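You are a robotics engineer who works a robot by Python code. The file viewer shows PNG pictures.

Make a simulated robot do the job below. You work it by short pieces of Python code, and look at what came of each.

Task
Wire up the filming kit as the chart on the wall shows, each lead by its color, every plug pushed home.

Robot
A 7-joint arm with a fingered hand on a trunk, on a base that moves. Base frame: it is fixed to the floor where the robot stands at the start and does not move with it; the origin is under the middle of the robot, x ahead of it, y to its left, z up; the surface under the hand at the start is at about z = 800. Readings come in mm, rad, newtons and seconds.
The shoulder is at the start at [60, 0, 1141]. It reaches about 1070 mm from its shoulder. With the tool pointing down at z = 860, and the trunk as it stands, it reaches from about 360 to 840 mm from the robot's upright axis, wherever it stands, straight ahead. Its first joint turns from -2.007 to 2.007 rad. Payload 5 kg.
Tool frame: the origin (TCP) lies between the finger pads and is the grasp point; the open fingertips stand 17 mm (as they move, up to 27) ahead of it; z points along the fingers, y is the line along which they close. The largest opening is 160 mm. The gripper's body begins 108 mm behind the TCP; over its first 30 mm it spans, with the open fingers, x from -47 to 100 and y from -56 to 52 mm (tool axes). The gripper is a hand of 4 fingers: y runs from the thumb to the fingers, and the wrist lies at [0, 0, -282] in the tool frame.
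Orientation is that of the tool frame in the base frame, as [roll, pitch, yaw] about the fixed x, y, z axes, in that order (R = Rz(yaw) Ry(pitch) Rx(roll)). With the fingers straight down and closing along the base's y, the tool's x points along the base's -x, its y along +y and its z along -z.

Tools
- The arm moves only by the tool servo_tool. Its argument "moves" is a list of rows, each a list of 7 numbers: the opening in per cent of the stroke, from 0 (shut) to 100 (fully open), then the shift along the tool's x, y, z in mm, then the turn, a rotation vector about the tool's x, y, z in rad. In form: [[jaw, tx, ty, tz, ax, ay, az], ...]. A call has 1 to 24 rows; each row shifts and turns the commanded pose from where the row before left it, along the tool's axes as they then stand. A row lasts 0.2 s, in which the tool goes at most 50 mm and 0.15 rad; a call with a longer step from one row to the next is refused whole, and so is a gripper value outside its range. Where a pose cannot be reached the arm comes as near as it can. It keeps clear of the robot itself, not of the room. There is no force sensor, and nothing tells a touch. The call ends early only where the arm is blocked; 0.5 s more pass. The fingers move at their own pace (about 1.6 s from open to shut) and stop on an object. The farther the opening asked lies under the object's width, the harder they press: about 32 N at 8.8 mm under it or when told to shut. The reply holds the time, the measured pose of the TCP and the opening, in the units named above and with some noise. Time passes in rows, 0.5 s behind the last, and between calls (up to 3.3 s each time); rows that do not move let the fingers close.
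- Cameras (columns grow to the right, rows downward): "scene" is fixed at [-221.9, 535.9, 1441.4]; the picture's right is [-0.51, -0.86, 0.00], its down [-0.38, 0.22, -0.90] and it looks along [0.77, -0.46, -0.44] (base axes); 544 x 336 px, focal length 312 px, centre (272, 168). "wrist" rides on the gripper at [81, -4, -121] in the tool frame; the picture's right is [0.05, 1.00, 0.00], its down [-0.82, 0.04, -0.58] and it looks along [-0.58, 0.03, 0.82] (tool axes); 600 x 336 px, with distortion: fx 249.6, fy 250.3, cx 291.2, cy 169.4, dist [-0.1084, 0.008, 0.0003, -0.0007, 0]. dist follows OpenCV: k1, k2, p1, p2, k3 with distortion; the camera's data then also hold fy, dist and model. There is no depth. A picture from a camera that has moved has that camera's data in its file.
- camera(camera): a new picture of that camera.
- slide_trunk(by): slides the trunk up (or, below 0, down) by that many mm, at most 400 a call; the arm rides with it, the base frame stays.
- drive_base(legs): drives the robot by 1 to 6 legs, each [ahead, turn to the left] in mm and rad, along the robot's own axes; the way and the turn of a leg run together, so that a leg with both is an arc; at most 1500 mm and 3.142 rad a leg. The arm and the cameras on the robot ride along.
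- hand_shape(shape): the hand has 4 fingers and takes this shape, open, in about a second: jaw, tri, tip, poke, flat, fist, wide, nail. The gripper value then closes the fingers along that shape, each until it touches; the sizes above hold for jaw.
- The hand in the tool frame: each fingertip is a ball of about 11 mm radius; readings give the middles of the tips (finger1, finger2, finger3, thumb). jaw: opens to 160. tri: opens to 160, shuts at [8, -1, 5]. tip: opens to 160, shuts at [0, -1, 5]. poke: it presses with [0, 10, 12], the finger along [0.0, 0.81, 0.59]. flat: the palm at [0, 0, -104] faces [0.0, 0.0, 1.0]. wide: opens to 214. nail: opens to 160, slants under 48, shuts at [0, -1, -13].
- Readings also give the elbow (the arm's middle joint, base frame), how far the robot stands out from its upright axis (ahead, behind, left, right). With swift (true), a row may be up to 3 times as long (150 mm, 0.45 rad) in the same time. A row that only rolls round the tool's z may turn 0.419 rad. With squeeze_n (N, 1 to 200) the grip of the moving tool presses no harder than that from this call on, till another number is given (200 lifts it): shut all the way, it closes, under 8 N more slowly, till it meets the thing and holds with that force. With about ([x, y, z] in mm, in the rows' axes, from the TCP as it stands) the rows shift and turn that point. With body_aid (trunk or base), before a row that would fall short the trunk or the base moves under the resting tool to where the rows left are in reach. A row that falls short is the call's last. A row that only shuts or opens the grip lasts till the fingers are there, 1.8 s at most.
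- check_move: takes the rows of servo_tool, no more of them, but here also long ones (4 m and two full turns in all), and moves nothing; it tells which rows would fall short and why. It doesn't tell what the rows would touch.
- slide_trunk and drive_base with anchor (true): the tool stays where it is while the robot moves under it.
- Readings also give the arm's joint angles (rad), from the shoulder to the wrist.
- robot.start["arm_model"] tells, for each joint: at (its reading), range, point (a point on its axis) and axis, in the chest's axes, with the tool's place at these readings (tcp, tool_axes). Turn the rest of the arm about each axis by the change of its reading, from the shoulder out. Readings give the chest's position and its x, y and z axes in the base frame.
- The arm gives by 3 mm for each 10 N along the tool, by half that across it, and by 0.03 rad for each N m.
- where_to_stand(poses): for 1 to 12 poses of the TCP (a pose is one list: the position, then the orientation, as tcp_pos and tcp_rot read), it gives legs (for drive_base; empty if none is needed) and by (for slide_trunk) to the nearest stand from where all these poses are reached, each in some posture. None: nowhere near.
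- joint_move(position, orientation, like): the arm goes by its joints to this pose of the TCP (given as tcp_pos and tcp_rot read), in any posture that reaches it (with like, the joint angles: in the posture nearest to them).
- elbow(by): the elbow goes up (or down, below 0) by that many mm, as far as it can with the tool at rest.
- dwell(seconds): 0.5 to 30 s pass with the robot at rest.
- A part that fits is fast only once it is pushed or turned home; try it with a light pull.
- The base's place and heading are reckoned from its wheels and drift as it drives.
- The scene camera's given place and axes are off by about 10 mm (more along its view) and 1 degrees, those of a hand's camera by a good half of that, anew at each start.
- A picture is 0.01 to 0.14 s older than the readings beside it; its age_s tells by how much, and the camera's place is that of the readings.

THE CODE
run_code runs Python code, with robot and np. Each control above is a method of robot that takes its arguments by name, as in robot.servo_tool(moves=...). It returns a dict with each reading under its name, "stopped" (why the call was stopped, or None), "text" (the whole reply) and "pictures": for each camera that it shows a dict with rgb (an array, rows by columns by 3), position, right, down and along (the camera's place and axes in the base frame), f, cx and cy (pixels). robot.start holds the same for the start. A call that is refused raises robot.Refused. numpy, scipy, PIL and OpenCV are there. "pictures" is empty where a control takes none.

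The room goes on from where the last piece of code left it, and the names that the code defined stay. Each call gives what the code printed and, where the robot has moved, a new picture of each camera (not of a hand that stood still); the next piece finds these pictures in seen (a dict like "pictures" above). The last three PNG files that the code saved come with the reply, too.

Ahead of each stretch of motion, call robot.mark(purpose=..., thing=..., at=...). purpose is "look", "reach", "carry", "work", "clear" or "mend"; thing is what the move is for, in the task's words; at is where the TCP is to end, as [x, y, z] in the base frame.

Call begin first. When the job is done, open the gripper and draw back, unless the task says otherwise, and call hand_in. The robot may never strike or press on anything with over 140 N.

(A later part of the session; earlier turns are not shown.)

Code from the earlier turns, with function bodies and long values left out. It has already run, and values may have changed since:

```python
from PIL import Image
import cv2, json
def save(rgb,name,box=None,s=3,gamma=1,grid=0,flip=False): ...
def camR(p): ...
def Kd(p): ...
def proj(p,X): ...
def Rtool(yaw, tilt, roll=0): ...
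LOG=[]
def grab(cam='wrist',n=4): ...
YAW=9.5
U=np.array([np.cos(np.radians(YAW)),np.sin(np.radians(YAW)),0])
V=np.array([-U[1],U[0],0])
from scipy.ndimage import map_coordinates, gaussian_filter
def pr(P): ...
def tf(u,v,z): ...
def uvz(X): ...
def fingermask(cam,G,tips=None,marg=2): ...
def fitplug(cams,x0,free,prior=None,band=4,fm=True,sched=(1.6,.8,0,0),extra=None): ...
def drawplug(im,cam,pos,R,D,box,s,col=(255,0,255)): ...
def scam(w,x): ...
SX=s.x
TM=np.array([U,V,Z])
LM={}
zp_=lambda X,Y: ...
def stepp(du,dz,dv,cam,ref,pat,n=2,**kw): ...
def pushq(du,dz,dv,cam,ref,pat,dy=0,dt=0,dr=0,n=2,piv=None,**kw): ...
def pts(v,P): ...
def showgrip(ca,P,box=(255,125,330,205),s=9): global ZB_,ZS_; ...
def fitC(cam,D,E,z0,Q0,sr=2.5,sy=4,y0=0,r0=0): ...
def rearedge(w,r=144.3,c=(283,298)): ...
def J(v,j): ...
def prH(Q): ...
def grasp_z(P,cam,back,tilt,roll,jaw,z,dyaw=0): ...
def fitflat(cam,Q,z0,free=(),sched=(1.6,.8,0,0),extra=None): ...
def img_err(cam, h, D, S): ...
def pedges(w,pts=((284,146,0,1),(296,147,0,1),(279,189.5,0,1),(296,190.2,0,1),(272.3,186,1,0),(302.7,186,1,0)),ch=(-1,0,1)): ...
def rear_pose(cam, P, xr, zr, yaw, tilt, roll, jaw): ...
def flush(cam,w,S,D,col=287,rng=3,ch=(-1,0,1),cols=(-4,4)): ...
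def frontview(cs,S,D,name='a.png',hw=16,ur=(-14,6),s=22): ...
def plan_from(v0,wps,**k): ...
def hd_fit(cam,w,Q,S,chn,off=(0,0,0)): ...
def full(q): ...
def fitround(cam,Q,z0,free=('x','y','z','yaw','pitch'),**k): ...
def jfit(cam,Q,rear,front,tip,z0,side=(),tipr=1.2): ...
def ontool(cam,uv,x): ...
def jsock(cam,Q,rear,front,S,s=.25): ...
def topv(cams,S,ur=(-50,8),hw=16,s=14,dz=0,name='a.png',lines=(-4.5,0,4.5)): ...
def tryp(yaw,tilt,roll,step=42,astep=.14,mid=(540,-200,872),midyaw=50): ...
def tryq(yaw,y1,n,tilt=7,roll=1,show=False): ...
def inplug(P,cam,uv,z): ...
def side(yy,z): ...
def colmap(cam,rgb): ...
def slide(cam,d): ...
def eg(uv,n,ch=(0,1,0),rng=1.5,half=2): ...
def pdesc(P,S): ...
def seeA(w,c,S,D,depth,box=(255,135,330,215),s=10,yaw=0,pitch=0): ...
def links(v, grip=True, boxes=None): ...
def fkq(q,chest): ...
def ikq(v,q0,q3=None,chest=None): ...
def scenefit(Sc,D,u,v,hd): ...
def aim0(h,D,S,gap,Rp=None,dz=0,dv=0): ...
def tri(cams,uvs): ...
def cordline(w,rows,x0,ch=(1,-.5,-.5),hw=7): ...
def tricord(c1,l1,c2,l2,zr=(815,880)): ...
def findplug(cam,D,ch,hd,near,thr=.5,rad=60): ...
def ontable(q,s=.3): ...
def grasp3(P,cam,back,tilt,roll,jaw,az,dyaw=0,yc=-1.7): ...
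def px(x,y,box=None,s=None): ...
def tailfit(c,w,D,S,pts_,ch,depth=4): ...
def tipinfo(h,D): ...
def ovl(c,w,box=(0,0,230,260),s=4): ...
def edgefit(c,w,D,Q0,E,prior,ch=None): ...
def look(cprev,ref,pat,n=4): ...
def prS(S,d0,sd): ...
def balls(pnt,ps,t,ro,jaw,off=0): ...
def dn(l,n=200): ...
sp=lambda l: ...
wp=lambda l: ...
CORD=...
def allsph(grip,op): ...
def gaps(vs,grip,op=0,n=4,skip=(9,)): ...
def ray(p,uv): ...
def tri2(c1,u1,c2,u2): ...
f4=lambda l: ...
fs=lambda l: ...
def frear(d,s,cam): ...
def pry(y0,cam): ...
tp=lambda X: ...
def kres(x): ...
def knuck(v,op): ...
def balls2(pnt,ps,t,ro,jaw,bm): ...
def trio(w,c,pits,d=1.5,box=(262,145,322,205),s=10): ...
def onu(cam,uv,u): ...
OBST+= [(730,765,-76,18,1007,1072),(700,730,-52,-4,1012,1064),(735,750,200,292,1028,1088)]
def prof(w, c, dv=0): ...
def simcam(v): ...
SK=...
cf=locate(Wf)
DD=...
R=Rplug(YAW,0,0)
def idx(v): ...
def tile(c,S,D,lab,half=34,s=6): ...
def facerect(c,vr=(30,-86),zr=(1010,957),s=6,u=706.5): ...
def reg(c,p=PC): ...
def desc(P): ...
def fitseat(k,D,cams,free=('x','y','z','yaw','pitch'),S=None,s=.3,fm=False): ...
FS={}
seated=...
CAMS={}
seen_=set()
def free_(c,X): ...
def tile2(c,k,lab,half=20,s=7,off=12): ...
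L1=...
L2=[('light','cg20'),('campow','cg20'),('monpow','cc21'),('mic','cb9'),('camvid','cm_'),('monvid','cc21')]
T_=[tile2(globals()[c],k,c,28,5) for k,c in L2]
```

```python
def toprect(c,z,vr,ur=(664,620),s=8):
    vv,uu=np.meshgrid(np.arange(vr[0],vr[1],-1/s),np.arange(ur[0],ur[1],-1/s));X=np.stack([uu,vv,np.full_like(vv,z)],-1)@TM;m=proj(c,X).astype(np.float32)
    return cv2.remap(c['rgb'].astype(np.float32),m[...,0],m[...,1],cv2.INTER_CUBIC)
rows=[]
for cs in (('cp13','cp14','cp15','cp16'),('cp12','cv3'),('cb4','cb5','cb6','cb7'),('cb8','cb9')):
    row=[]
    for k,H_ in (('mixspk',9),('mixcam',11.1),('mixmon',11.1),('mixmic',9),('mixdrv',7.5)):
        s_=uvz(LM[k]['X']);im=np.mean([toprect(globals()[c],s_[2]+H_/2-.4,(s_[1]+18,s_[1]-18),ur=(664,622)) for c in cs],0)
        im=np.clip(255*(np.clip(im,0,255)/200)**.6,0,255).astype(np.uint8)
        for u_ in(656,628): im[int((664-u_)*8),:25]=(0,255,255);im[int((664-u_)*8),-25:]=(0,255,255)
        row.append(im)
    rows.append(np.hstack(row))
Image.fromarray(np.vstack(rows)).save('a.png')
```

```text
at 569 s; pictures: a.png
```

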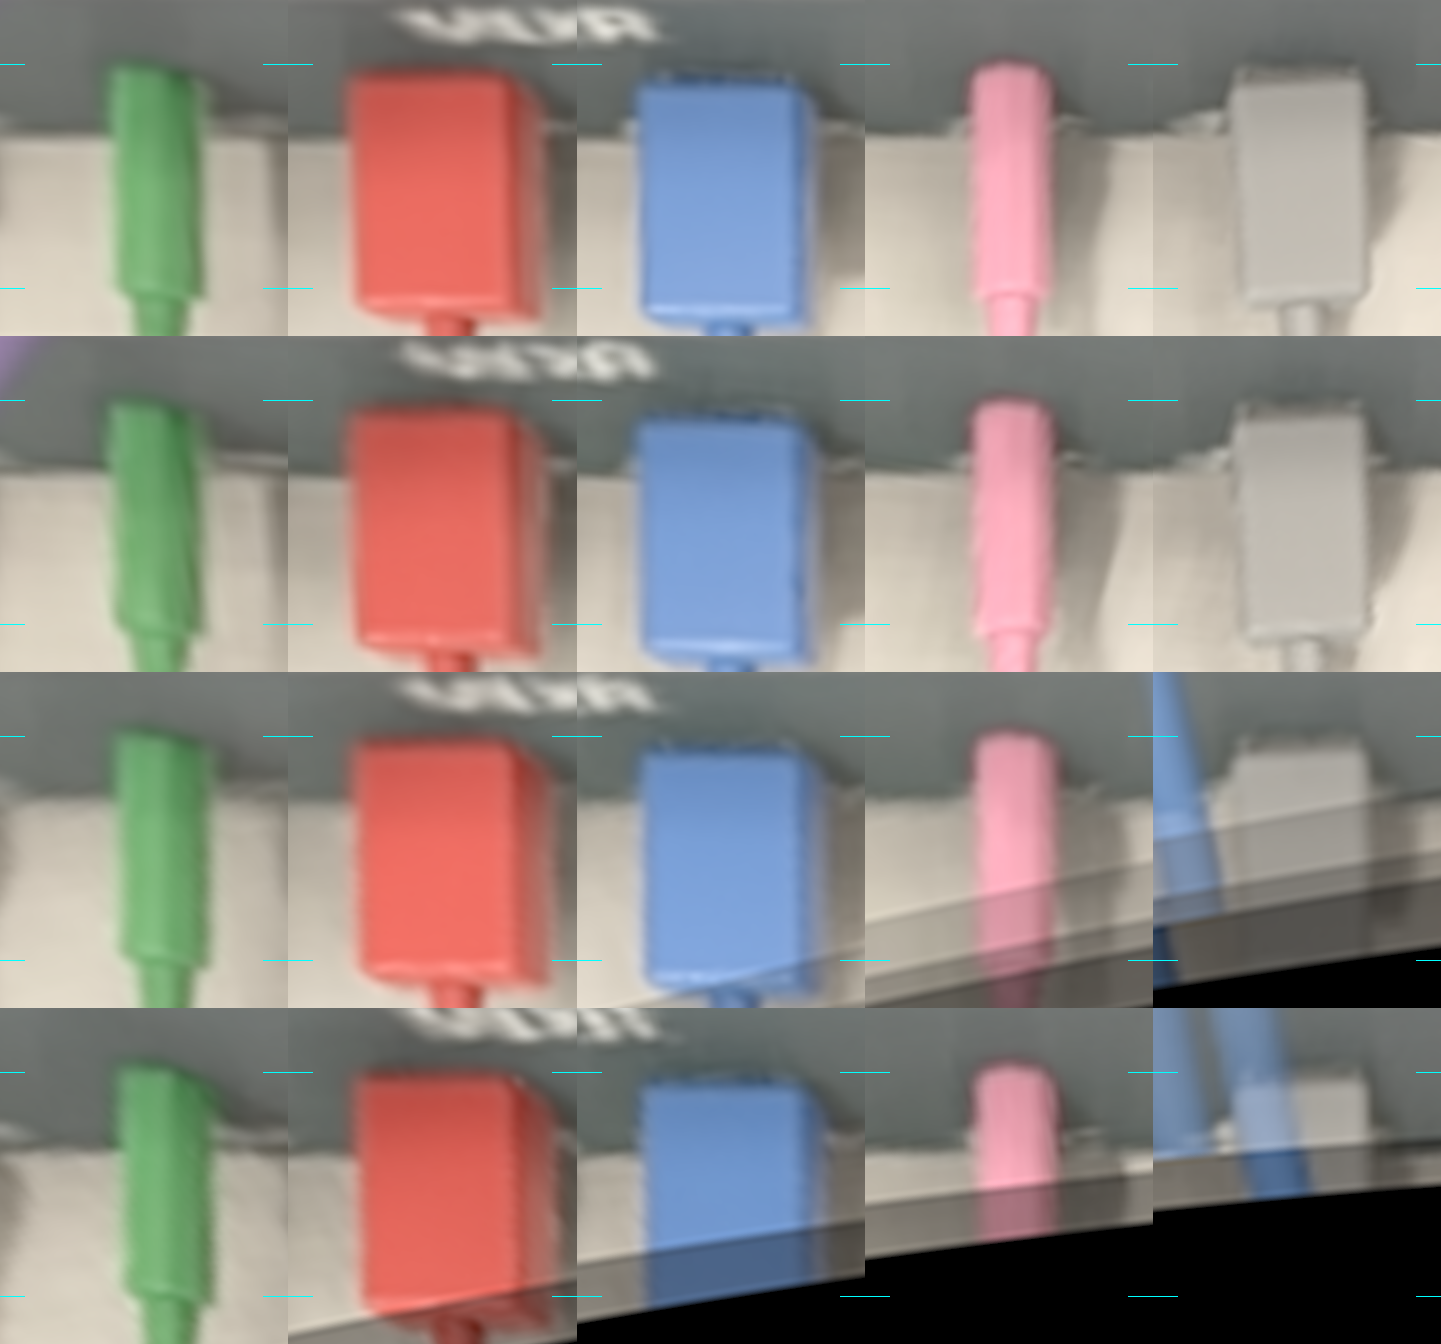

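```python
import time
def toprect2(c,z,vr,ur=(664,620),s=8): return toprect(c,z,vr,ur,s)
rows=[]
for cs in (('cg12','cg13','cg14'),('cg15','cg16','cg17','cg18','cg19','cg20')):
    row=[]
    for k,H_ in (('chglight',7.5),('chgcam',7.5),('chgmon',7.5),('chgmix',10),('mixpow',10)):
        s_=uvz(LM[k]['X']);im=np.mean([toprect(globals()[c],s_[2]+H_/2-.4,(s_[1]+18,s_[1]-18),ur=(670,622)) for c in cs],0)
        im=np.clip(255*(np.clip(im,0,255)/220)**.7,0,255).astype(np.uint8)
        for u_ in(656,628): im[int((670-u_)*8),:25]=(255,0,0);im[int((670-u_)*8),-25:]=(255,0,0)
        row.append(im)
    rows.append(np.hstack(row))
Image.fromarray(np.vstack(rows)).save('a.png')
# the top and bottom front edges of both boxes, as these cameras see them
def edgeu(c,v,z):
    g=np.arange(650,662,.1);m=proj(c,np.array([tf(u_,v,z) for u_ in g])).astype(np.float32);s=cv2.remap((c['rgb']@[.3,.59,.11]).astype(np.float32),m[:,:1],m[:,1:],cv2.INTER_CUBIC)[:,0]
    d=np.abs(np.gradient(gaussian_filter(s,5)));return round(float(g[10+d[10:-10].argmax()]),1),round(float(d.max()*10))
for c in('cp14','cp16','cb5'): print(c,[(v,edgeu(globals()[c],v,800.3)) for v in(-90,-138,-186,-234,-278)])
for c in('cg13','cg17','cg20'): print(c,[(v,edgeu(globals()[c],v,800.3)) for v in(2,-42,90,128,176,224)])
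for i,(v,r) in enumerate(LOG):
    if r.get('tcp_pos') is None: continue
    a=uvz(v[:3]);e=uvz(np.array(r['tcp_pos'])-v[:3])
    if a[0]>600 and e[0]>1.7 and r['gripper_width']<10: print(i,np.round(a),np.round(e,1),r['gripper_width'])
```

```text
cp14 [(-90, (656.4, 6)), (-138, (656.4, 40)), (-186, (656.7, 33)), (-234, (656.5, 52)), (-278, (656.4, 51))]
cp16 [(-90, (652.6, 3)), (-138, (656.4, 31)), (-186, (656.3, 38)), (-234, (656.2, 46)), (-278, (656.4, 48))]
cb5 [(-90, (656.1, 4)), (-138, (656.8, 34)), (-186, (656.6, 39)), (-234, (656.8, 41)), (-278, (656.7, 43))]
cg13 [(2, (656.8, 36)), (-42, (656.6, 28)), (90, (658.6, 19)), (128, (657.2, 13)), (176, (654.1, 9)), (224, (653.4, 3))]
cg17 [(2, (656.3, 28)), (-42, (656.4, 29)), (90, (659.3, 15)), (128, (657.0, 13)), (176, (657.3, 16)), (224, (653.3, 7))]
cg20 [(2, (656.3, 25)), (-42, (656.2, 30)), (90, (659.5, 10)), (128, (656.6, 18)), (176, (658.8, 8)), (224, (659.8, 4))]
22 [638. 250. 824.] [ 2.2  0.4 -0.3] 4.7
35 [ 676. -369.  982.] [1.7 0.  1.5] 0.0
36 [ 676. -370.  984.] [ 2.8  0.1 -0. ] 0.0
42 [ 692. -370.  983.] [ 3.3 -0.4  1.8] 0.0
50 [674. 248. 986.] [ 1.8 -0.3  1.5] 1.1
156 [ 636. -390.  827.] [4.3 0.  1.5] 0.0
212 [619. -65. 821.] [2.8 1.1 1.1] 0.0
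235 [621. 107. 821.] [1.8 0.2 1.1] 0.2
240 [627. 108. 822.] [ 2.4 -0.1  0.8] 0.2
247 [607. 148. 834.] [ 2.2 -0.7 -0.9] 6.6
261 [616. 149. 823.] [1.7 0.1 0.1] 0.0
279 [621.  -9. 889.] [ 2.  -0.1 -0.6] 0.0
at 569 s; pictures: a.png
```

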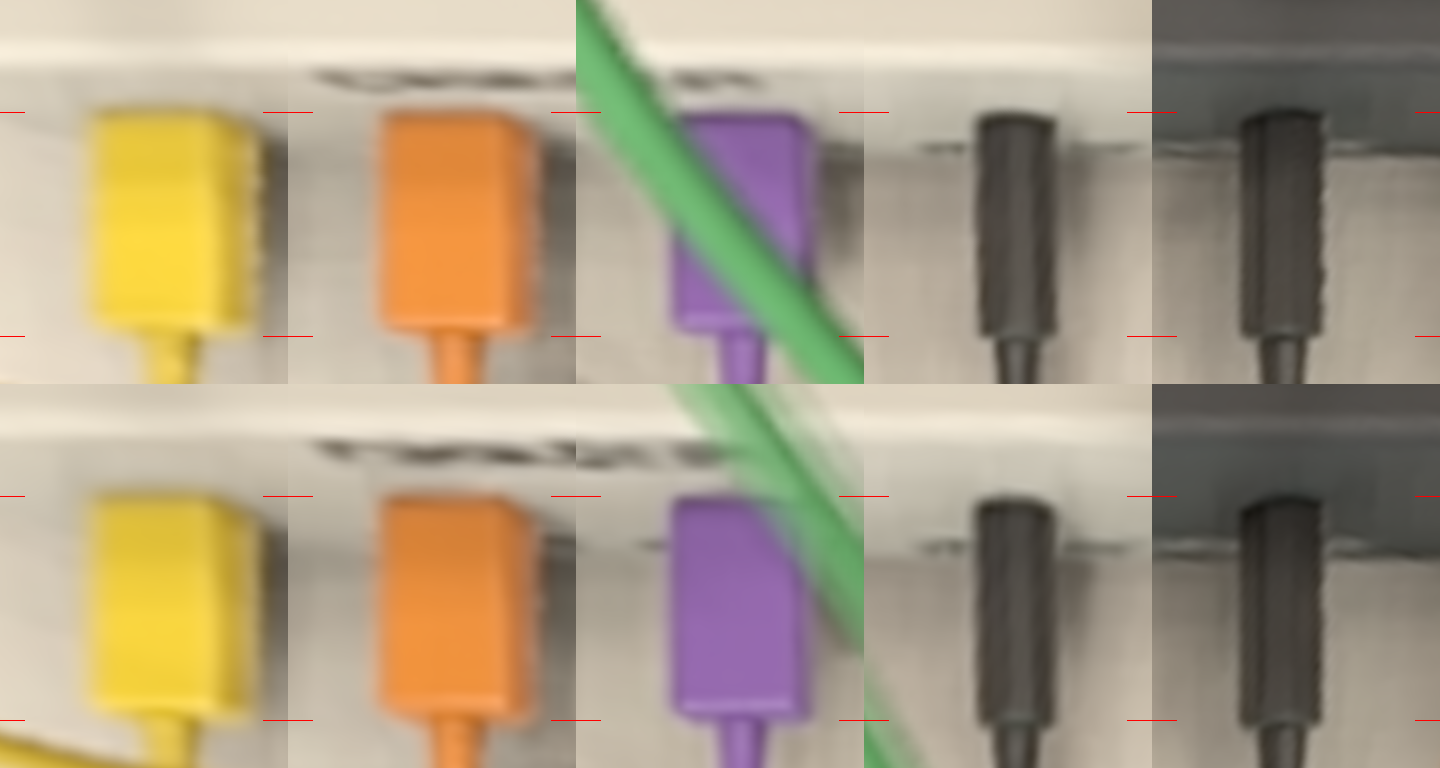

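```python
row=[];s_=uvz(LM['drive']['X']);print(s_)
for c in ('cb4','cb5','cb6','cb7','cb8','cb9','cf'):
    im=toprect(globals()[c],s_[2]+3.4-.4,(s_[1]+16,s_[1]-16),ur=(672,630));lo,hi=np.percentile(im[im>0],[1,99]);im=np.clip((im-lo)/(hi-lo)*255,0,255).astype(np.uint8)
    for u_ in(656,632.6): im[int((672-u_)*8),:25]=(255,0,0);im[int((672-u_)*8),-25:]=(255,0,0)
    row.append(im)
Image.fromarray(np.hstack(row)).save('a.png')
def fr2(c,k,hw=32,s=8,S=None):
    s_=uvz(LM[k]['X'] if S is None else S);im=facerect(c,(s_[1]+hw,s_[1]-hw),(1010,958),s,s_[0]).copy();D=DD[k]
    x0,x1=[int((hw+a*D['W']/2)*s) for a in(-1,1)];y0,y1=[int((1010-s_[2]+a*D['H']/2)*s) for a in(-1,1)]
    for x in(x0,x1): im[y0-30:y0-12,x]=(0,255,255);im[y1+12:y1+30,x]=(0,255,255)
    for y in(y0,y1): im[y,x0-30:x0-12]=(0,255,255);im[y,x1+12:x1+30]=(0,255,255)
    d=uvz(tf(*s_)-c['position']);cv2.putText(im,'%s %.1f %.1f'%(k,d[1]/d[0],d[2]/d[0]),(4,410),0,.6,(255,255,0),2);return im
L_=[fr2(globals()[c],k) for k,c in(('light','cg13'),('light','cg20'),('campow','cg5'),('monpow','cc19'),('monpow','cc21'),('mic','cb7'),('monvid','cc21'),('monvid','cc5'),('camvid','cg5'))]
Image.fromarray(np.vstack([np.hstack(L_[i:i+3]) for i in(0,3,6)])).save('b.png')
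```

```text
[ 655.8  -392.58  823.8 ]
at 569 s; pictures: a.png, b.png
```

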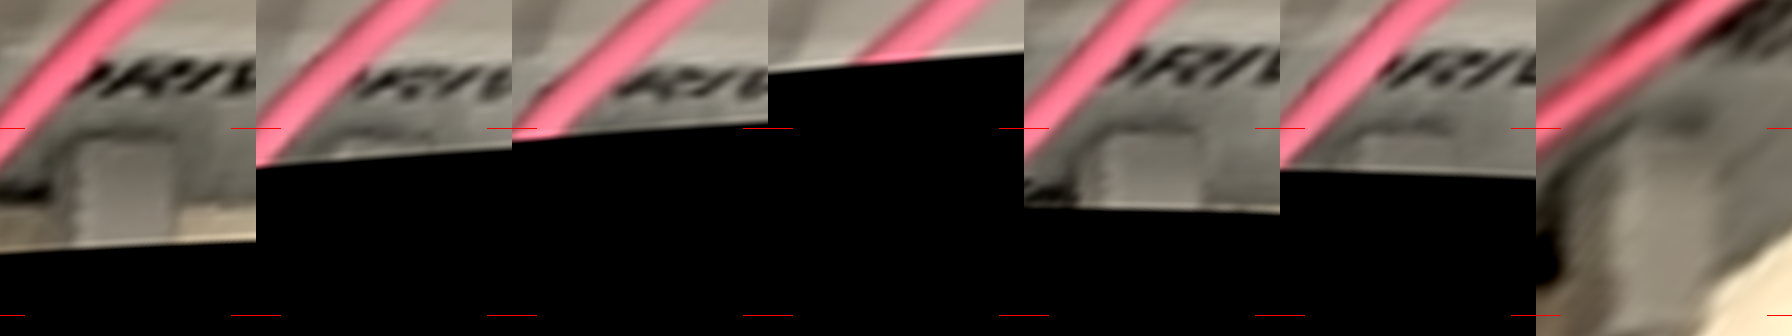

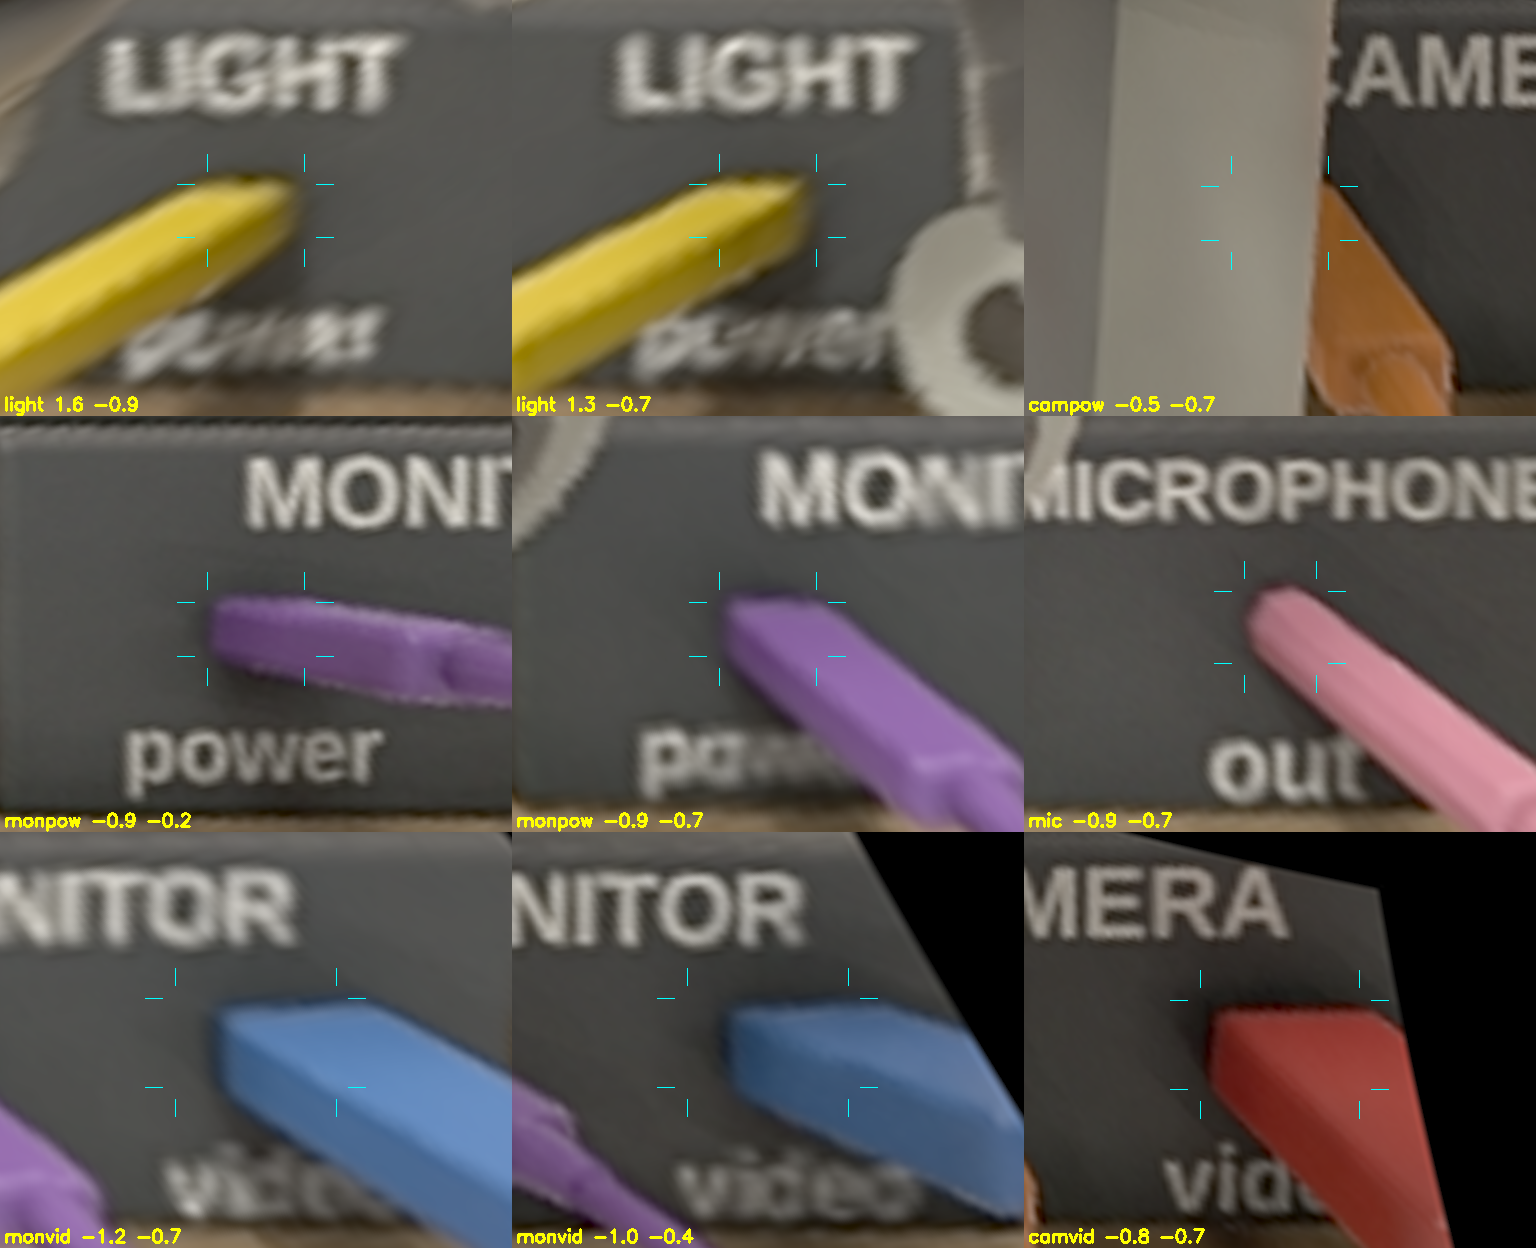

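```python
Sf=grab('scene',16);cs=scam(Sf,SX)
print({k:(l.shape,np.round(l[[0,-1]]).tolist()) for k,l in CORD.items()})
def over(c,box,s,cords=None,gam=.75):
    im=np.clip(255*(save(c['rgb'],None,box,s,1)/255.)**gam,0,255).astype(np.uint8)
    for k,l in (CORD if cords is None else cords).items():
        X=l@TM;ok=(X-c['position'])@c['along']>30;m=(proj(c,X[ok])-box[:2]+.5)*s
        for p in m[::3]:
            if 0<=p[0]<im.shape[1] and 0<=p[1]<im.shape[0]: cv2.circle(im,(int(p[0]),int(p[1])),2,(0,255,255),-1)
    for x in range(box[0]//10*10+10,box[2],10 if s>5 else 50): cv2.putText(im,str(x),(int((x-box[0]+.5)*s)-12,12),0,.4,(255,0,0),1);im[14:22,int((x-box[0]+.5)*s)]=(255,0,0)
    for y in range(box[1]//10*10+10,box[3],10 if s>5 else 50): cv2.putText(im,str(y),(10,int((y-box[1]+.5)*s)+4),0,.4,(255,0,0),1);im[int((y-box[1]+.5)*s),:8]=(255,0,0)
    return im
Image.fromarray(over(cs,(195,125,365,240),10)).save('a.png')
Image.fromarray(over(cf,(0,0,600,180),3)).save('b.png')
```

```text
{'pink': ((200, 3), [[618.0, -210.0, 824.0], [664.0, -371.0, 984.0]]), 'blue': ((200, 3), [[618.0, -162.0, 824.0], [660.0, -230.0, 983.0]]), 'grey': ((200, 3), [[620.0, -392.0, 823.0], [618.0, -258.0, 823.0]]), 'black': ((200, 3), [[578.0, -44.0, 810.0], [560.0, -10.0, 850.0]]), 'red': ((200, 3), [[678.0, -54.0, 983.0], [590.0, -72.0, 900.0]]), 'redrel': ((200, 3), [[678.0, -52.0, 984.0], [668.0, -52.0, 984.0]]), 'orange': ((200, 3), [[675.0, -2.0, 983.0], [618.0, 200.0, 824.0]]), 'yellow': ((200, 3), [[674.0, 246.0, 983.0], [610.0, 190.0, 805.0]])}
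at 569 s; pictures: a.png, b.png
```

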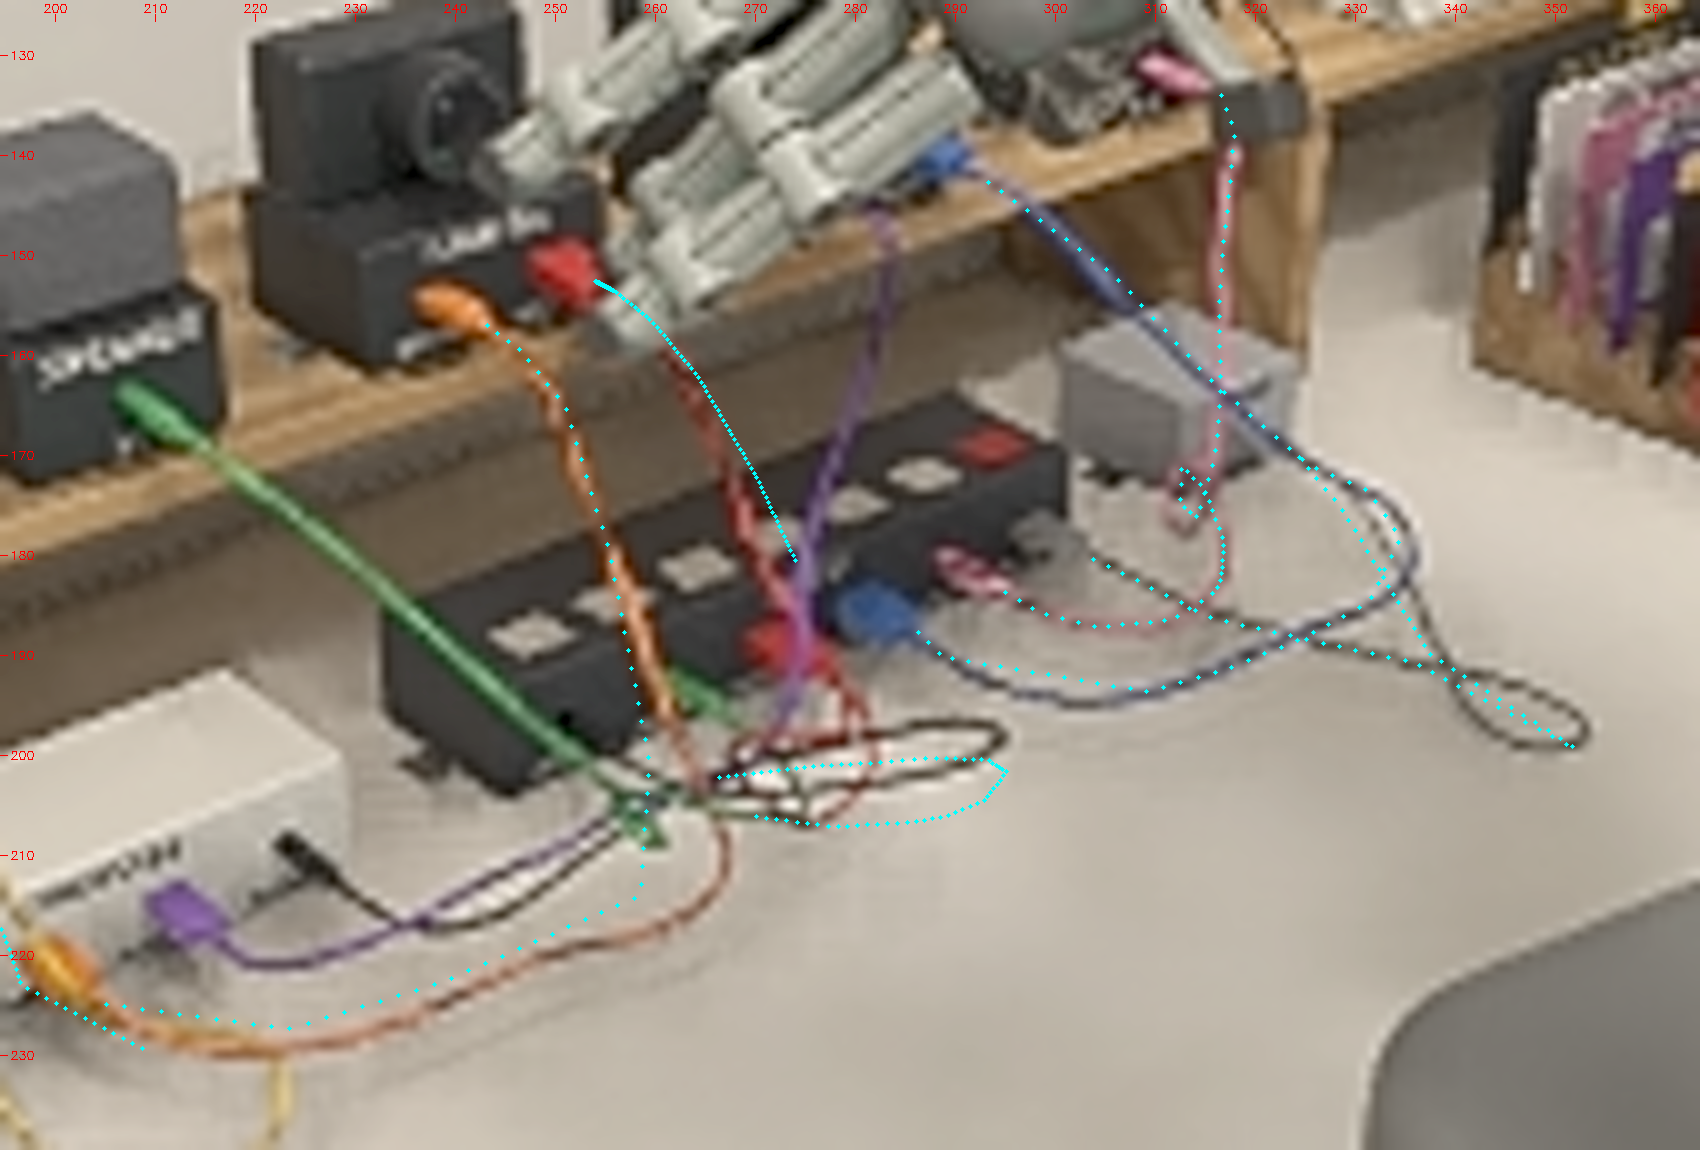

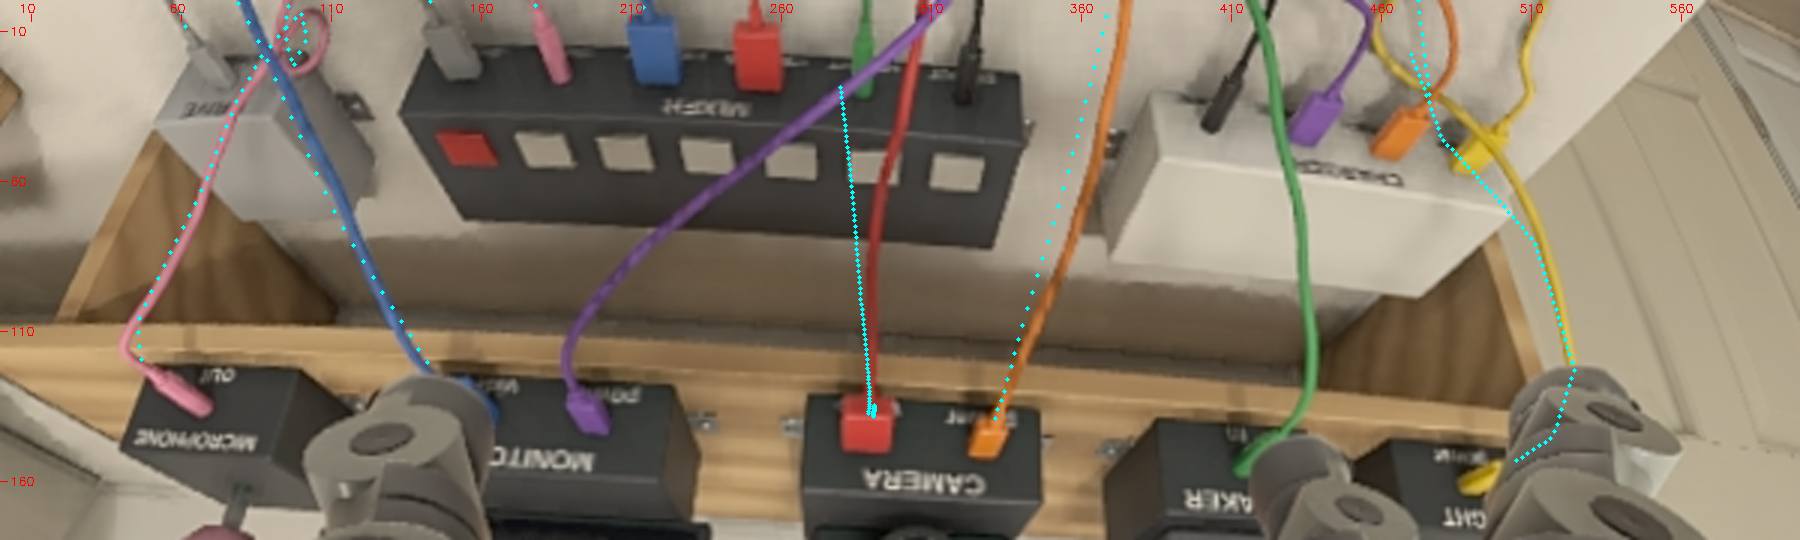

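```python
def rayof(c,uv):
    K,d=Kd(c);x=cv2.undistortPoints(np.array([[uv]],float),K,np.array(d,float))[0,0];r=camR(c)@np.array([x[0],x[1],1.]);return r/np.linalg.norm(r)
def dens(l,n=200):
    l=np.array(l,float);s=np.r_[0,np.cumsum(np.linalg.norm(np.diff(l,axis=0),axis=1))];t=np.linspace(0,s[-1],n);return np.stack([np.interp(t,s,l[:,j]) for j in range(l.shape[1])],1)
def tri(c1,pts,c2,poly,rng=(120,480)):
    P2=dens(poly,400);o=[]
    for uv in pts:
        X=c1['position']+np.arange(*rng,.5)[:,None]*rayof(c1,uv);d=np.linalg.norm(proj(c2,X)[:,None]-P2[None],axis=2).min(1);i=d.argmin();o.append(uvz(X[i]));print(uv,np.round(o[-1]),round(d[i],1))
    return np.array(o)
pu=tri(cf,[(189,118),(197,102),(217,82),(240,63),(267,42),(290,23),(315,1)],cs,[(282,145),(283.5,150),(282.5,158),(279,168),(276,176),(274.5,183),(274.5,190),(273,196),(270,200)])
rd_=tri(cf,[(290.5,115),(290.5,93),(293,63),(300,43),(306,3)],cs,[(254,153),(261,159),(266,167),(269,176),(272,183),(277,190),(280,196),(281.5,201),(280,204.5),(276,207)])
og=tri(cf,[(338,115),(348,95),(360,70),(369,40),(376,3)],cs,[(243,157),(249,163),(252,171),(256,181),(260,193),(265,204),(267.5,211),(263,216)])
for k in('blue','pink','grey','black'): print(k,np.round(CORD[k][::14]).astype(int).tolist())
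```

```text
(189, 118) [ 656. -173.  977.] 0.1
(197, 102) [ 642. -161.  964.] 0.0
(217, 82) [ 621. -136.  952.] 0.0
(240, 63) [ 606. -111.  937.] 0.0
(267, 42) [590. -83. 922.] 0.0
(290, 23) [574. -61. 912.] 0.0
(315, 1) [552. -40. 906.] 0.0
(290.5, 115) [644. -54. 972.] 0.0
(290.5, 93) [625. -56. 957.] 0.1
(293, 63) [606. -56. 933.] 0.0
(300, 43) [589. -50. 921.] 0.1
(306, 3) [560. -47. 899.] 0.1
(338, 115) [640.  -1. 970.] 0.1
(348, 95) [619.   5. 958.] 0.0
(360, 70) [596.  13. 943.] 0.1
(369, 40) [575.  17. 923.] 0.0
(376, 3) [553.  20. 896.] 0.1
blue [[618, -162, 824], [589, -167, 821], [561, -179, 824], [532, -190, 827], [512, -211, 835], [496, -235, 846], [484, -260, 858], [489, -286, 873], [512, -291, 887], [536, -277, 899], [558, -265, 917], [579, -253, 937], [598, -242, 958], [626, -236, 970], [654, -231, 981]]
pink [[618, -210, 824], [592, -222, 818], [578, -247, 814], [573, -276, 815], [584, -302, 816], [604, -324, 815], [629, -341, 820], [649, -349, 815], [628, -337, 809], [629, -346, 838], [635, -352, 867], [642, -356, 896], [646, -361, 925], [648, -364, 955], [659, -369, 980]]
grey [[620, -392, 823], [592, -386, 813], [565, -374, 805], [539, -358, 803], [513, -341, 802], [485, -331, 802], [454, -326, 802], [424, -321, 802], [447, -321, 802], [477, -322, 802], [507, -319, 802], [533, -303, 804], [560, -288, 805], [586, -274, 812], [612, -261, 821]]
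black [[578, -44, 810], [564, -54, 810], [550, -64, 812], [535, -73, 817], [521, -79, 824], [507, -82, 835], [496, -81, 848], [487, -76, 862], [483, -63, 873], [487, -47, 879], [497, -34, 878], [511, -26, 874], [526, -20, 867], [542, -16, 859], [557, -11, 852]]
at 569 s; pictures: none, as the robot has not moved
```

```python
CORD['purple']=dens(np.vstack([[674,-174.5,983],pu,[530,-20,890],[520,10,860]]))
CORD['red']=dens(np.vstack([[678,-54,983],rd_,[535,-55,870],[530,-80,835],[570,-110,815],[618,-114,824]]))
CORD['orange']=dens(np.vstack([[675,-2,983],og,[530,30,865],[520,70,835],[560,170,810],[618,200,824]]))
CORD.pop('redrel',None)
for i in (82,83,84,175,178,194,264,265,266,267,268,288,289,290,316,317,373,374,375,378): v,r=LOG[i];print(i,np.round(uvz(v[:3]),1),np.round(v[3:],1),r['gripper_width'],r['fingertips'])
```

```text
82 [ 619.7 -251.8  812.9] [14.6 10.4  8.   0. ] 0.0 [[29.5, 95.6, 5.7], [0.2, 5.3, -14.1], [-29.5, 94.8, 4.3], [0.1, -11.2, -15.0]]
83 [ 625.7 -251.8  812.9] [14.6 10.4  8.   0. ] 0.0 [[29.5, 95.6, 5.7], [0.2, 5.3, -14.1], [-29.5, 94.8, 4.3], [0.1, -11.2, -15.0]]
84 [ 628.2 -252.2  812.9] [14.6 10.4  8.   0. ] 0.0 [[29.5, 95.6, 5.7], [0.2, 5.3, -14.1], [-29.5, 94.8, 4.3], [0.1, -11.2, -15.0]]
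175 [ 622.  -161.6  821. ] [15.   8.5  1.2  0. ] 0.0 [[29.6, 102.0, 2.0], [-0.1, 5.4, -13.6], [-30.3, 93.9, 3.7], [0.4, -11.1, -15.1]]
178 [ 627.6 -160.6  825.4] [13.4  8.5  1.2  0. ] 0.0 [[29.8, 102.1, 3.5], [-0.1, 5.4, -13.6], [-30.0, 95.8, 5.9], [0.4, -11.1, -15.1]]
194 [ 628.7 -112.9  825. ] [13.2  8.5  0.5  0. ] 0.2 [[29.4, 104.7, 0.1], [0.3, 7.1, -11.7], [-29.3, 94.4, 3.8], [-0.3, -11.1, -15.0]]
264 [612.  150.8 817.5] [13. 25.  0.  3.] 6.9 [[30.0, 121.8, -12.0], [0.1, 11.6, -13.0], [-29.7, 120.4, -11.2], [0.2, -16.4, -13.9]]
265 [619.  153.6 820. ] [12. 25.  0.  3.] 5.0 [[30.2, 123.9, -15.0], [0.7, 12.5, -13.1], [-29.7, 123.2, -12.8], [0.8, -14.5, -14.1]]
266 [626.  154.8 821.3] [12. 25.  0.  3.] 5.9 [[30.2, 123.9, -15.0], [0.7, 12.5, -13.1], [-29.7, 123.2, -12.8], [0.8, -14.5, -14.1]]
267 [631.5 154.8 821.6] [12. 25.  0.  3.] 6.0 [[30.2, 123.9, -15.0], [0.7, 12.5, -13.1], [-29.7, 123.2, -12.8], [0.0, -15.1, -15.2]]
268 [632.7 155.2 820.4] [12. 25.  0.  3.] 6.8 [[30.2, 123.9, -15.0], [0.7, 12.5, -13.1], [-29.7, 123.2, -12.8], [0.0, -15.1, -15.2]]
288 [667.7 -53.4 979.7] [10.5 22.   0.   3. ] 8.5 [[29.9, 121.0, -10.9], [0.1, 12.8, -12.0], [-29.7, 121.9, -12.3], [0.1, -16.8, -14.1]]
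289 [678.2 -52.5 981. ] [10.5 22.   0.   3. ] 6.6 [[30.3, 101.4, 0.8], [-0.3, 11.9, -13.3], [-29.6, 106.1, -1.1], [0.2, -17.8, -13.6]]
290 [679.2 -55.1 983.4] [10.5 22.   0.   3. ] 6.7 [[30.4, 96.4, 3.9], [-0.3, 11.9, -13.3], [-29.7, 97.4, 3.3], [0.2, -17.8, -13.6]]
316 [ 664.  -230.3  979.3] [12.  22.   1.5  3.6] 9.7 [[29.3, 124.4, -15.0], [-0.3, 13.8, -12.1], [-30.4, 125.3, -15.6], [0.0, -18.3, -14.1]]
317 [ 678.3 -229.6  981.7] [12.  22.   1.5  3.2] 6.8 [[29.3, 124.4, -15.0], [-0.2, 13.4, -12.1], [-30.2, 123.9, -13.1], [0.2, -16.2, -14.1]]
373 [665.  125.2 980. ] [ 9.   6.  26.9  6.5] 10.4 [[30.6, 122.0, -11.3], [0.4, 16.1, -11.5], [-29.7, 124.0, -14.5], [0.1, -17.7, -12.9]]
374 [665.  124.4 979.6] [ 9.   6.  26.9  0. ] 0.0 [[30.2, 119.8, -10.8], [0.2, 8.6, -11.2], [-30.2, 122.5, -12.4], [-0.8, -11.8, -13.1]]
375 [679.  124.5 979.7] [ 9.   6.  26.9  0. ] 0.0 [[29.7, 104.0, 0.5], [0.1, 7.6, -10.8], [-30.1, 108.4, -2.2], [-0.1, -13.1, -13.9]]
378 [666.3 125.4 978.1] [ 9.   6.  26.9  9. ] 14.7 [[30.7, 124.9, -15.0], [-0.4, 17.8, -12.2], [-29.9, 122.5, -12.9], [-0.1, -20.1, -13.9]]
at 569 s; pictures: none, as the robot has not moved
```

```python
SPH=[allsph(g,3) for g in(True,False)]
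LO=np.array([b[0::2] for b in OBST],float);HI=np.array([b[1::2] for b in OBST],float)
def clear(v,skip=(),own=None,S=None,states=(0,1)):
    hard=(1e9,);soft={}
    for st in states:
        N,P_,R_=SPH[st];X=(v[:3]+P_@Rtool(*v[3:6]).T)@TM.T
        q=np.abs(X[:,None]-(LO+HI)/2)-(HI-LO)/2;d=np.linalg.norm(np.maximum(q,0),axis=2)+np.minimum(q.max(2),0)-R_[:,None];d[:,list(skip)]=1e9
        i,j=np.unravel_index(d.argmin(),d.shape);hard=min(hard,(round(float(d[i,j]),1),N[i],int(j),st))
        for k,l in CORD.items():
            if k==own: l=l[np.linalg.norm(l-uvz(S),axis=1)>62]
            dd=np.linalg.norm(X[:,None]-l[None,::2],axis=2).min(1)-R_-2;soft[k]=min(soft.get(k,(1e9,)),(round(float(dd.min())),N[dd.argmin()]))
    return hard,sorted([(a,b,k) for k,(a,b) in soft.items()])[:3]
TG=dict(mixdrv=(11,'grey',32),mixmon=(14,'blue',33),mixcam=(15,'red',33),monvid=(24,'blue',33),camvid=(22,'red',33))
LM['monvid']['X']=tf(706.6,-230.8,983.4)
for k in('mixdrv','mixmon','mixcam'):
    j,own,back=TG[k];S=LM[k]['X'];o=[]
    for psi in(-8,-4,0,4,8):
        for tilt in(0,8,15,22,30,38):
            for roll in(0,6,12,18,24,30):
                v=np.r_[S-U*back,YAW+psi,tilt,roll,4];h,s_=clear(v,(j,),own,S)
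                o.append((min(h[0]*2,6)+min(s_[0][0],8)*.5-abs(psi)*.5,psi,tilt,roll,h,s_[:2]))
    print(k,uvz(S))
    for x in sorted(o,key=lambda t:-t[0])[:9]: print('  ',x)
```

```text
mixdrv [ 655.9  -257.55  823.8 ]
   (5.5, 0, 22, 24, (9.3, 'f3', 21, 0), [(-1, 'f1b', 'blue'), (2, 'thk1+', 'pink')])
   (4.5, 0, 30, 18, (4.5, 'f3', 0, 0), [(-3, 'palm', 'blue'), (6, 'thk1+', 'pink')])
   (3.5, -4, 22, 24, (6.4, 'f3', 21, 0), [(-1, 'cam', 'blue'), (2, 'thk1+', 'pink')])
   (3.0, 0, 30, 24, (8.6, 'thk1', 9, 0), [(-6, 'palm', 'blue'), (0, 'thk1+', 'pink')])
   (2.5, 0, 30, 30, (3.8, 'thk1', 9, 0), [(-7, 'thk1+', 'pink'), (-1, 'f1b', 'blue')])
   (2.5, 0, 38, 18, (4.1, 'f1', 14, 0), [(-7, 'palm', 'blue'), (3, 'thk1+', 'pink')])
   (2.5, 4, 22, 18, (3.1, 'f3', 0, 0), [(-3, 'palm', 'blue'), (4, 'thk2', 'pink')])
   (2.5, 4, 30, 24, (8.6, 'thk1', 9, 0), [(-3, 'palm', 'blue'), (0, 'thk1+', 'pink')])
   (2.0, 0, 15, 24, (6.0, 'f3', 0, 0), [(-8, 'f1b', 'blue'), (2, 'thk2', 'pink')])
mixmon [ 655.96 -161.91  823.8 ]
   (-7.9, -8, 38, 24, (0.3, 'thk1', 12, 0), [(-9, 'thk1+', 'pink'), (1, 'f3k2+', 'purple')])
   (-8.5, 4, 15, 6, (-2.5, 'f3', 16, 0), [(-3, 'f3b', 'purple'), (1, 'thk1', 'pink')])
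   (-8.6, -4, 38, 12, (-2.3, 'thk1', 12, 0), [(-4, 'thk1', 'pink'), (0, 'f3k2+', 'purple')])
   (-9.4, -8, 38, 30, (0.3, 'thk1', 12, 0), [(-12, 'thk1+', 'pink'), (-6, 'palm', 'blue')])
   (-9.9, 0, 38, 6, (-4.7, 'f3', 0, 0), [(-1, 'thk1', 'pink'), (1, 'f3k2+', 'purple')])
   (-11.4, 4, 30, 6, (-4.2, 'thk1', 12, 0), [(-2, 'f3k2+', 'purple'), (-1, 'thk1', 'pink')])
   (-11.5, 8, 15, 6, (-2.5, 'f3', 16, 0), [(-5, 'f3b', 'purple'), (1, 'thk1', 'pink')])
   (-11.6, -4, 38, 18, (-2.8, 'thk1', 12, 0), [(-8, 'thk1', 'pink'), (0, 'f3k2+', 'purple')])
   (-12.4, -8, 30, 18, (-2.7, 'f1', 16, 0), [(-6, 'thk1', 'pink'), (-2, 'palm', 'blue')])
mixcam [ 656.   -114.11  823.8 ]
   (-12.7, -8, 38, 24, (-1.1, 'th+', 14, 0), [(-13, 'f3k2+', 'purple'), (-12, 'thk1', 'blue')])
   (-13.5, -8, 38, 30, (-1.0, 'th+', 14, 0), [(-15, 'f3k2+', 'purple'), (-15, 'thk1+', 'blue')])
   (-13.6, 4, 15, 6, (-3.8, 'th+', 14, 0), [(-8, 'f1k2+', 'purple'), (-7, 'f1k2+', 'red')])
   (-13.9, -4, 38, 12, (-3.2, 'th+', 14, 0), [(-11, 'f1k2+', 'red'), (-11, 'f3b', 'purple')])
   (-14.8, 4, 22, 6, (-4.4, 'th+', 14, 0), [(-8, 'f1k2+', 'red'), (-3, 'palm', 'purple')])
   (-15.1, 8, 15, 6, (-3.8, 'th+', 14, 0), [(-7, 'f1k2+', 'red'), (-5, 'f1k2+', 'purple')])
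   (-15.6, 0, 38, 6, (-4.8, 'f3', 0, 0), [(-12, 'f3b', 'purple'), (-11, 'f1k2+', 'red')])
   (-15.7, -4, 38, 24, (-3.6, 'th+', 14, 0), [(-13, 'thk1', 'blue'), (-11, 'f3k2+', 'purple')])
   (-15.9, -4, 30, 12, (-5.2, 'f3', 0, 0), [(-7, 'f1k2+', 'red'), (-7, 'f3b', 'purple')])
at 569 s; pictures: none, as the robot has not moved
```

```python
for k in('mixdrv','mixmon','mixcam','monvid','camvid'):
    j,own,back=TG[k];S=LM[k]['X'];o=[]
    for psi in(-3,0,3):
        for tilt in(15,20,25,30,35,40):
            for roll in(-6,-3,0,3,6,10,14,18,22,26):
                v=np.r_[S-U*back,YAW+psi,tilt,roll,4];h,s_=clear(v,(j,),own,S,states=(1,))
                o.append((round(min(h[0]*2,6)+min(s_[0][0],8)*.5-abs(psi)*.5-abs(tilt-22)*.05,1),psi,tilt,roll,h,s_[:2]))
    print(k,uvz(S))
    for x in sorted(o,key=lambda t:-t[0])[:6]: print('  ',x)
```

```text
mixdrv [ 655.9  -257.55  823.8 ]
   (6.7, 0, 15, 18, (14.7, 'f2k1', 12, 1), [(2, 'f1b', 'blue'), (5, 'thk2', 'pink')])
   (6.4, 0, 20, 14, (11.3, 'f2k1', 12, 1), [(1, 'cam', 'blue'), (11, 'thk2', 'pink')])
   (6.2, -3, 15, 18, (14.6, 'f2k1', 12, 1), [(4, 'f1b', 'blue'), (9, 'thk2', 'pink')])
   (6.2, 0, 15, 14, (11.8, 'f2k1', 12, 1), [(1, 'palm', 'blue'), (7, 'thk2', 'pink')])
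   (5.9, 0, 20, 18, (14.2, 'f2k1', 12, 1), [(0, 'palm', 'blue'), (9, 'thk2', 'pink')])
   (5.9, 0, 20, 22, (11.7, 'thk1', 9, 1), [(0, 'f1b', 'blue'), (5, 'thk1+', 'pink')])
mixmon [ 655.96 -161.91  823.8 ]
   (-1.8, 3, 15, 0, (0.3, 'f2k1', 15, 1), [(-1, 'palm', 'purple'), (5, 'f2k1', 'red')])
   (-2.4, 0, 40, 3, (-1.0, 'thk1', 12, 1), [(1, 'thk1', 'pink'), (2, 'f3k2+', 'purple')])
   (-2.7, -3, 40, 3, (-0.4, 'f2k1', 15, 1), [(1, 'f3k2+', 'purple'), (2, 'thk1', 'pink')])
   (-2.8, 3, 15, 3, (-0.2, 'thk1', 12, 1), [(-1, 'f3b', 'purple'), (3, 'thk1', 'pink')])
   (-2.9, -3, 35, 3, (0.1, 'f2k1', 15, 1), [(-2, 'f3b', 'purple'), (2, 'thk1', 'pink')])
   (-3.1, 0, 35, 3, (-1.0, 'thk1', 12, 1), [(-1, 'f3k2+', 'purple'), (2, 'thk1', 'pink')])
mixcam [ 656.   -114.11  823.8 ]
   (-5.9, 0, 25, 0, (-0.6, 'th+', 14, 1), [(-9, 'f1k2+', 'red'), (-4, 'palm', 'purple')])
   (-6.8, 3, 15, 0, (0.0, 'th+', 14, 1), [(-10, 'f1k2+', 'purple'), (-8, 'f1k2+', 'red')])
   (-6.9, 3, 20, 0, (-0.4, 'th+', 14, 1), [(-9, 'f1k2+', 'red'), (-4, 'f1k2+', 'purple')])
   (-7.2, 3, 20, -3, (-0.8, 'f2k1', 16, 1), [(-8, 'f1k2+', 'red'), (-6, 'f1b', 'purple')])
   (-7.5, 0, 20, 0, (-1.7, 'f3', 0, 1), [(-8, 'f1b', 'purple'), (-8, 'f1k2+', 'red')])
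   (-7.5, 0, 30, 0, (-0.8, 'th+', 14, 1), [(-11, 'f1k2+', 'red'), (-5, 'palm', 'purple')])
monvid [ 706.6 -230.8  983.4]
   (9.9, 0, 20, -3, (3.3, 'f2k1', 23, 1), [(8, 'f2k1', 'purple'), (24, 'th', 'blue')])
   (9.9, 0, 20, 0, (5.4, 'f2k1', 23, 1), [(10, 'f2k1', 'purple'), (24, 'th', 'blue')])
   (9.9, 0, 20, 3, (7.6, 'f2k1', 23, 1), [(12, 'f2k1', 'purple'), (23, 'th', 'blue')])
   (9.9, 0, 20, 6, (9.8, 'f2k1', 23, 1), [(15, 'f2k1', 'purple'), (23, 'th', 'blue')])
   (9.9, 0, 20, 10, (12.8, 'f2k1', 23, 1), [(18, 'f2k1', 'purple'), (23, 'th', 'blue')])
   (9.9, 0, 20, 14, (15.8, 'f2k1', 23, 1), [(21, 'f2k1', 'purple'), (22, 'th', 'blue')])
camvid [706.49 -53.81 983.33]
   (9.9, 0, 20, 0, (4.2, 'f2k1', 27, 1), [(8, 'f2k1', 'orange'), (24, 'f2', 'red')])
   (9.9, 0, 20, 3, (6.3, 'f2k1', 27, 1), [(10, 'f2k1', 'orange'), (24, 'th', 'red')])
   (9.9, 0, 20, 6, (8.5, 'f2k1', 27, 1), [(12, 'f2k1', 'orange'), (24, 'th', 'red')])
   (9.9, 0, 20, 10, (11.4, 'f2k1', 27, 1), [(16, 'f2k1', 'orange'), (24, 'th', 'red')])
   (9.9, 0, 20, 14, (11.5, 'f3k2', 29, 1), [(19, 'f2k1', 'orange'), (23, 'th', 'red')])
   (9.9, 0, 20, 18, (11.0, 'f3k2', 29, 1), [(22, 'f2k1', 'orange'), (23, 'th', 'red')])
at 569 s; pictures: none, as the robot has not moved
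```

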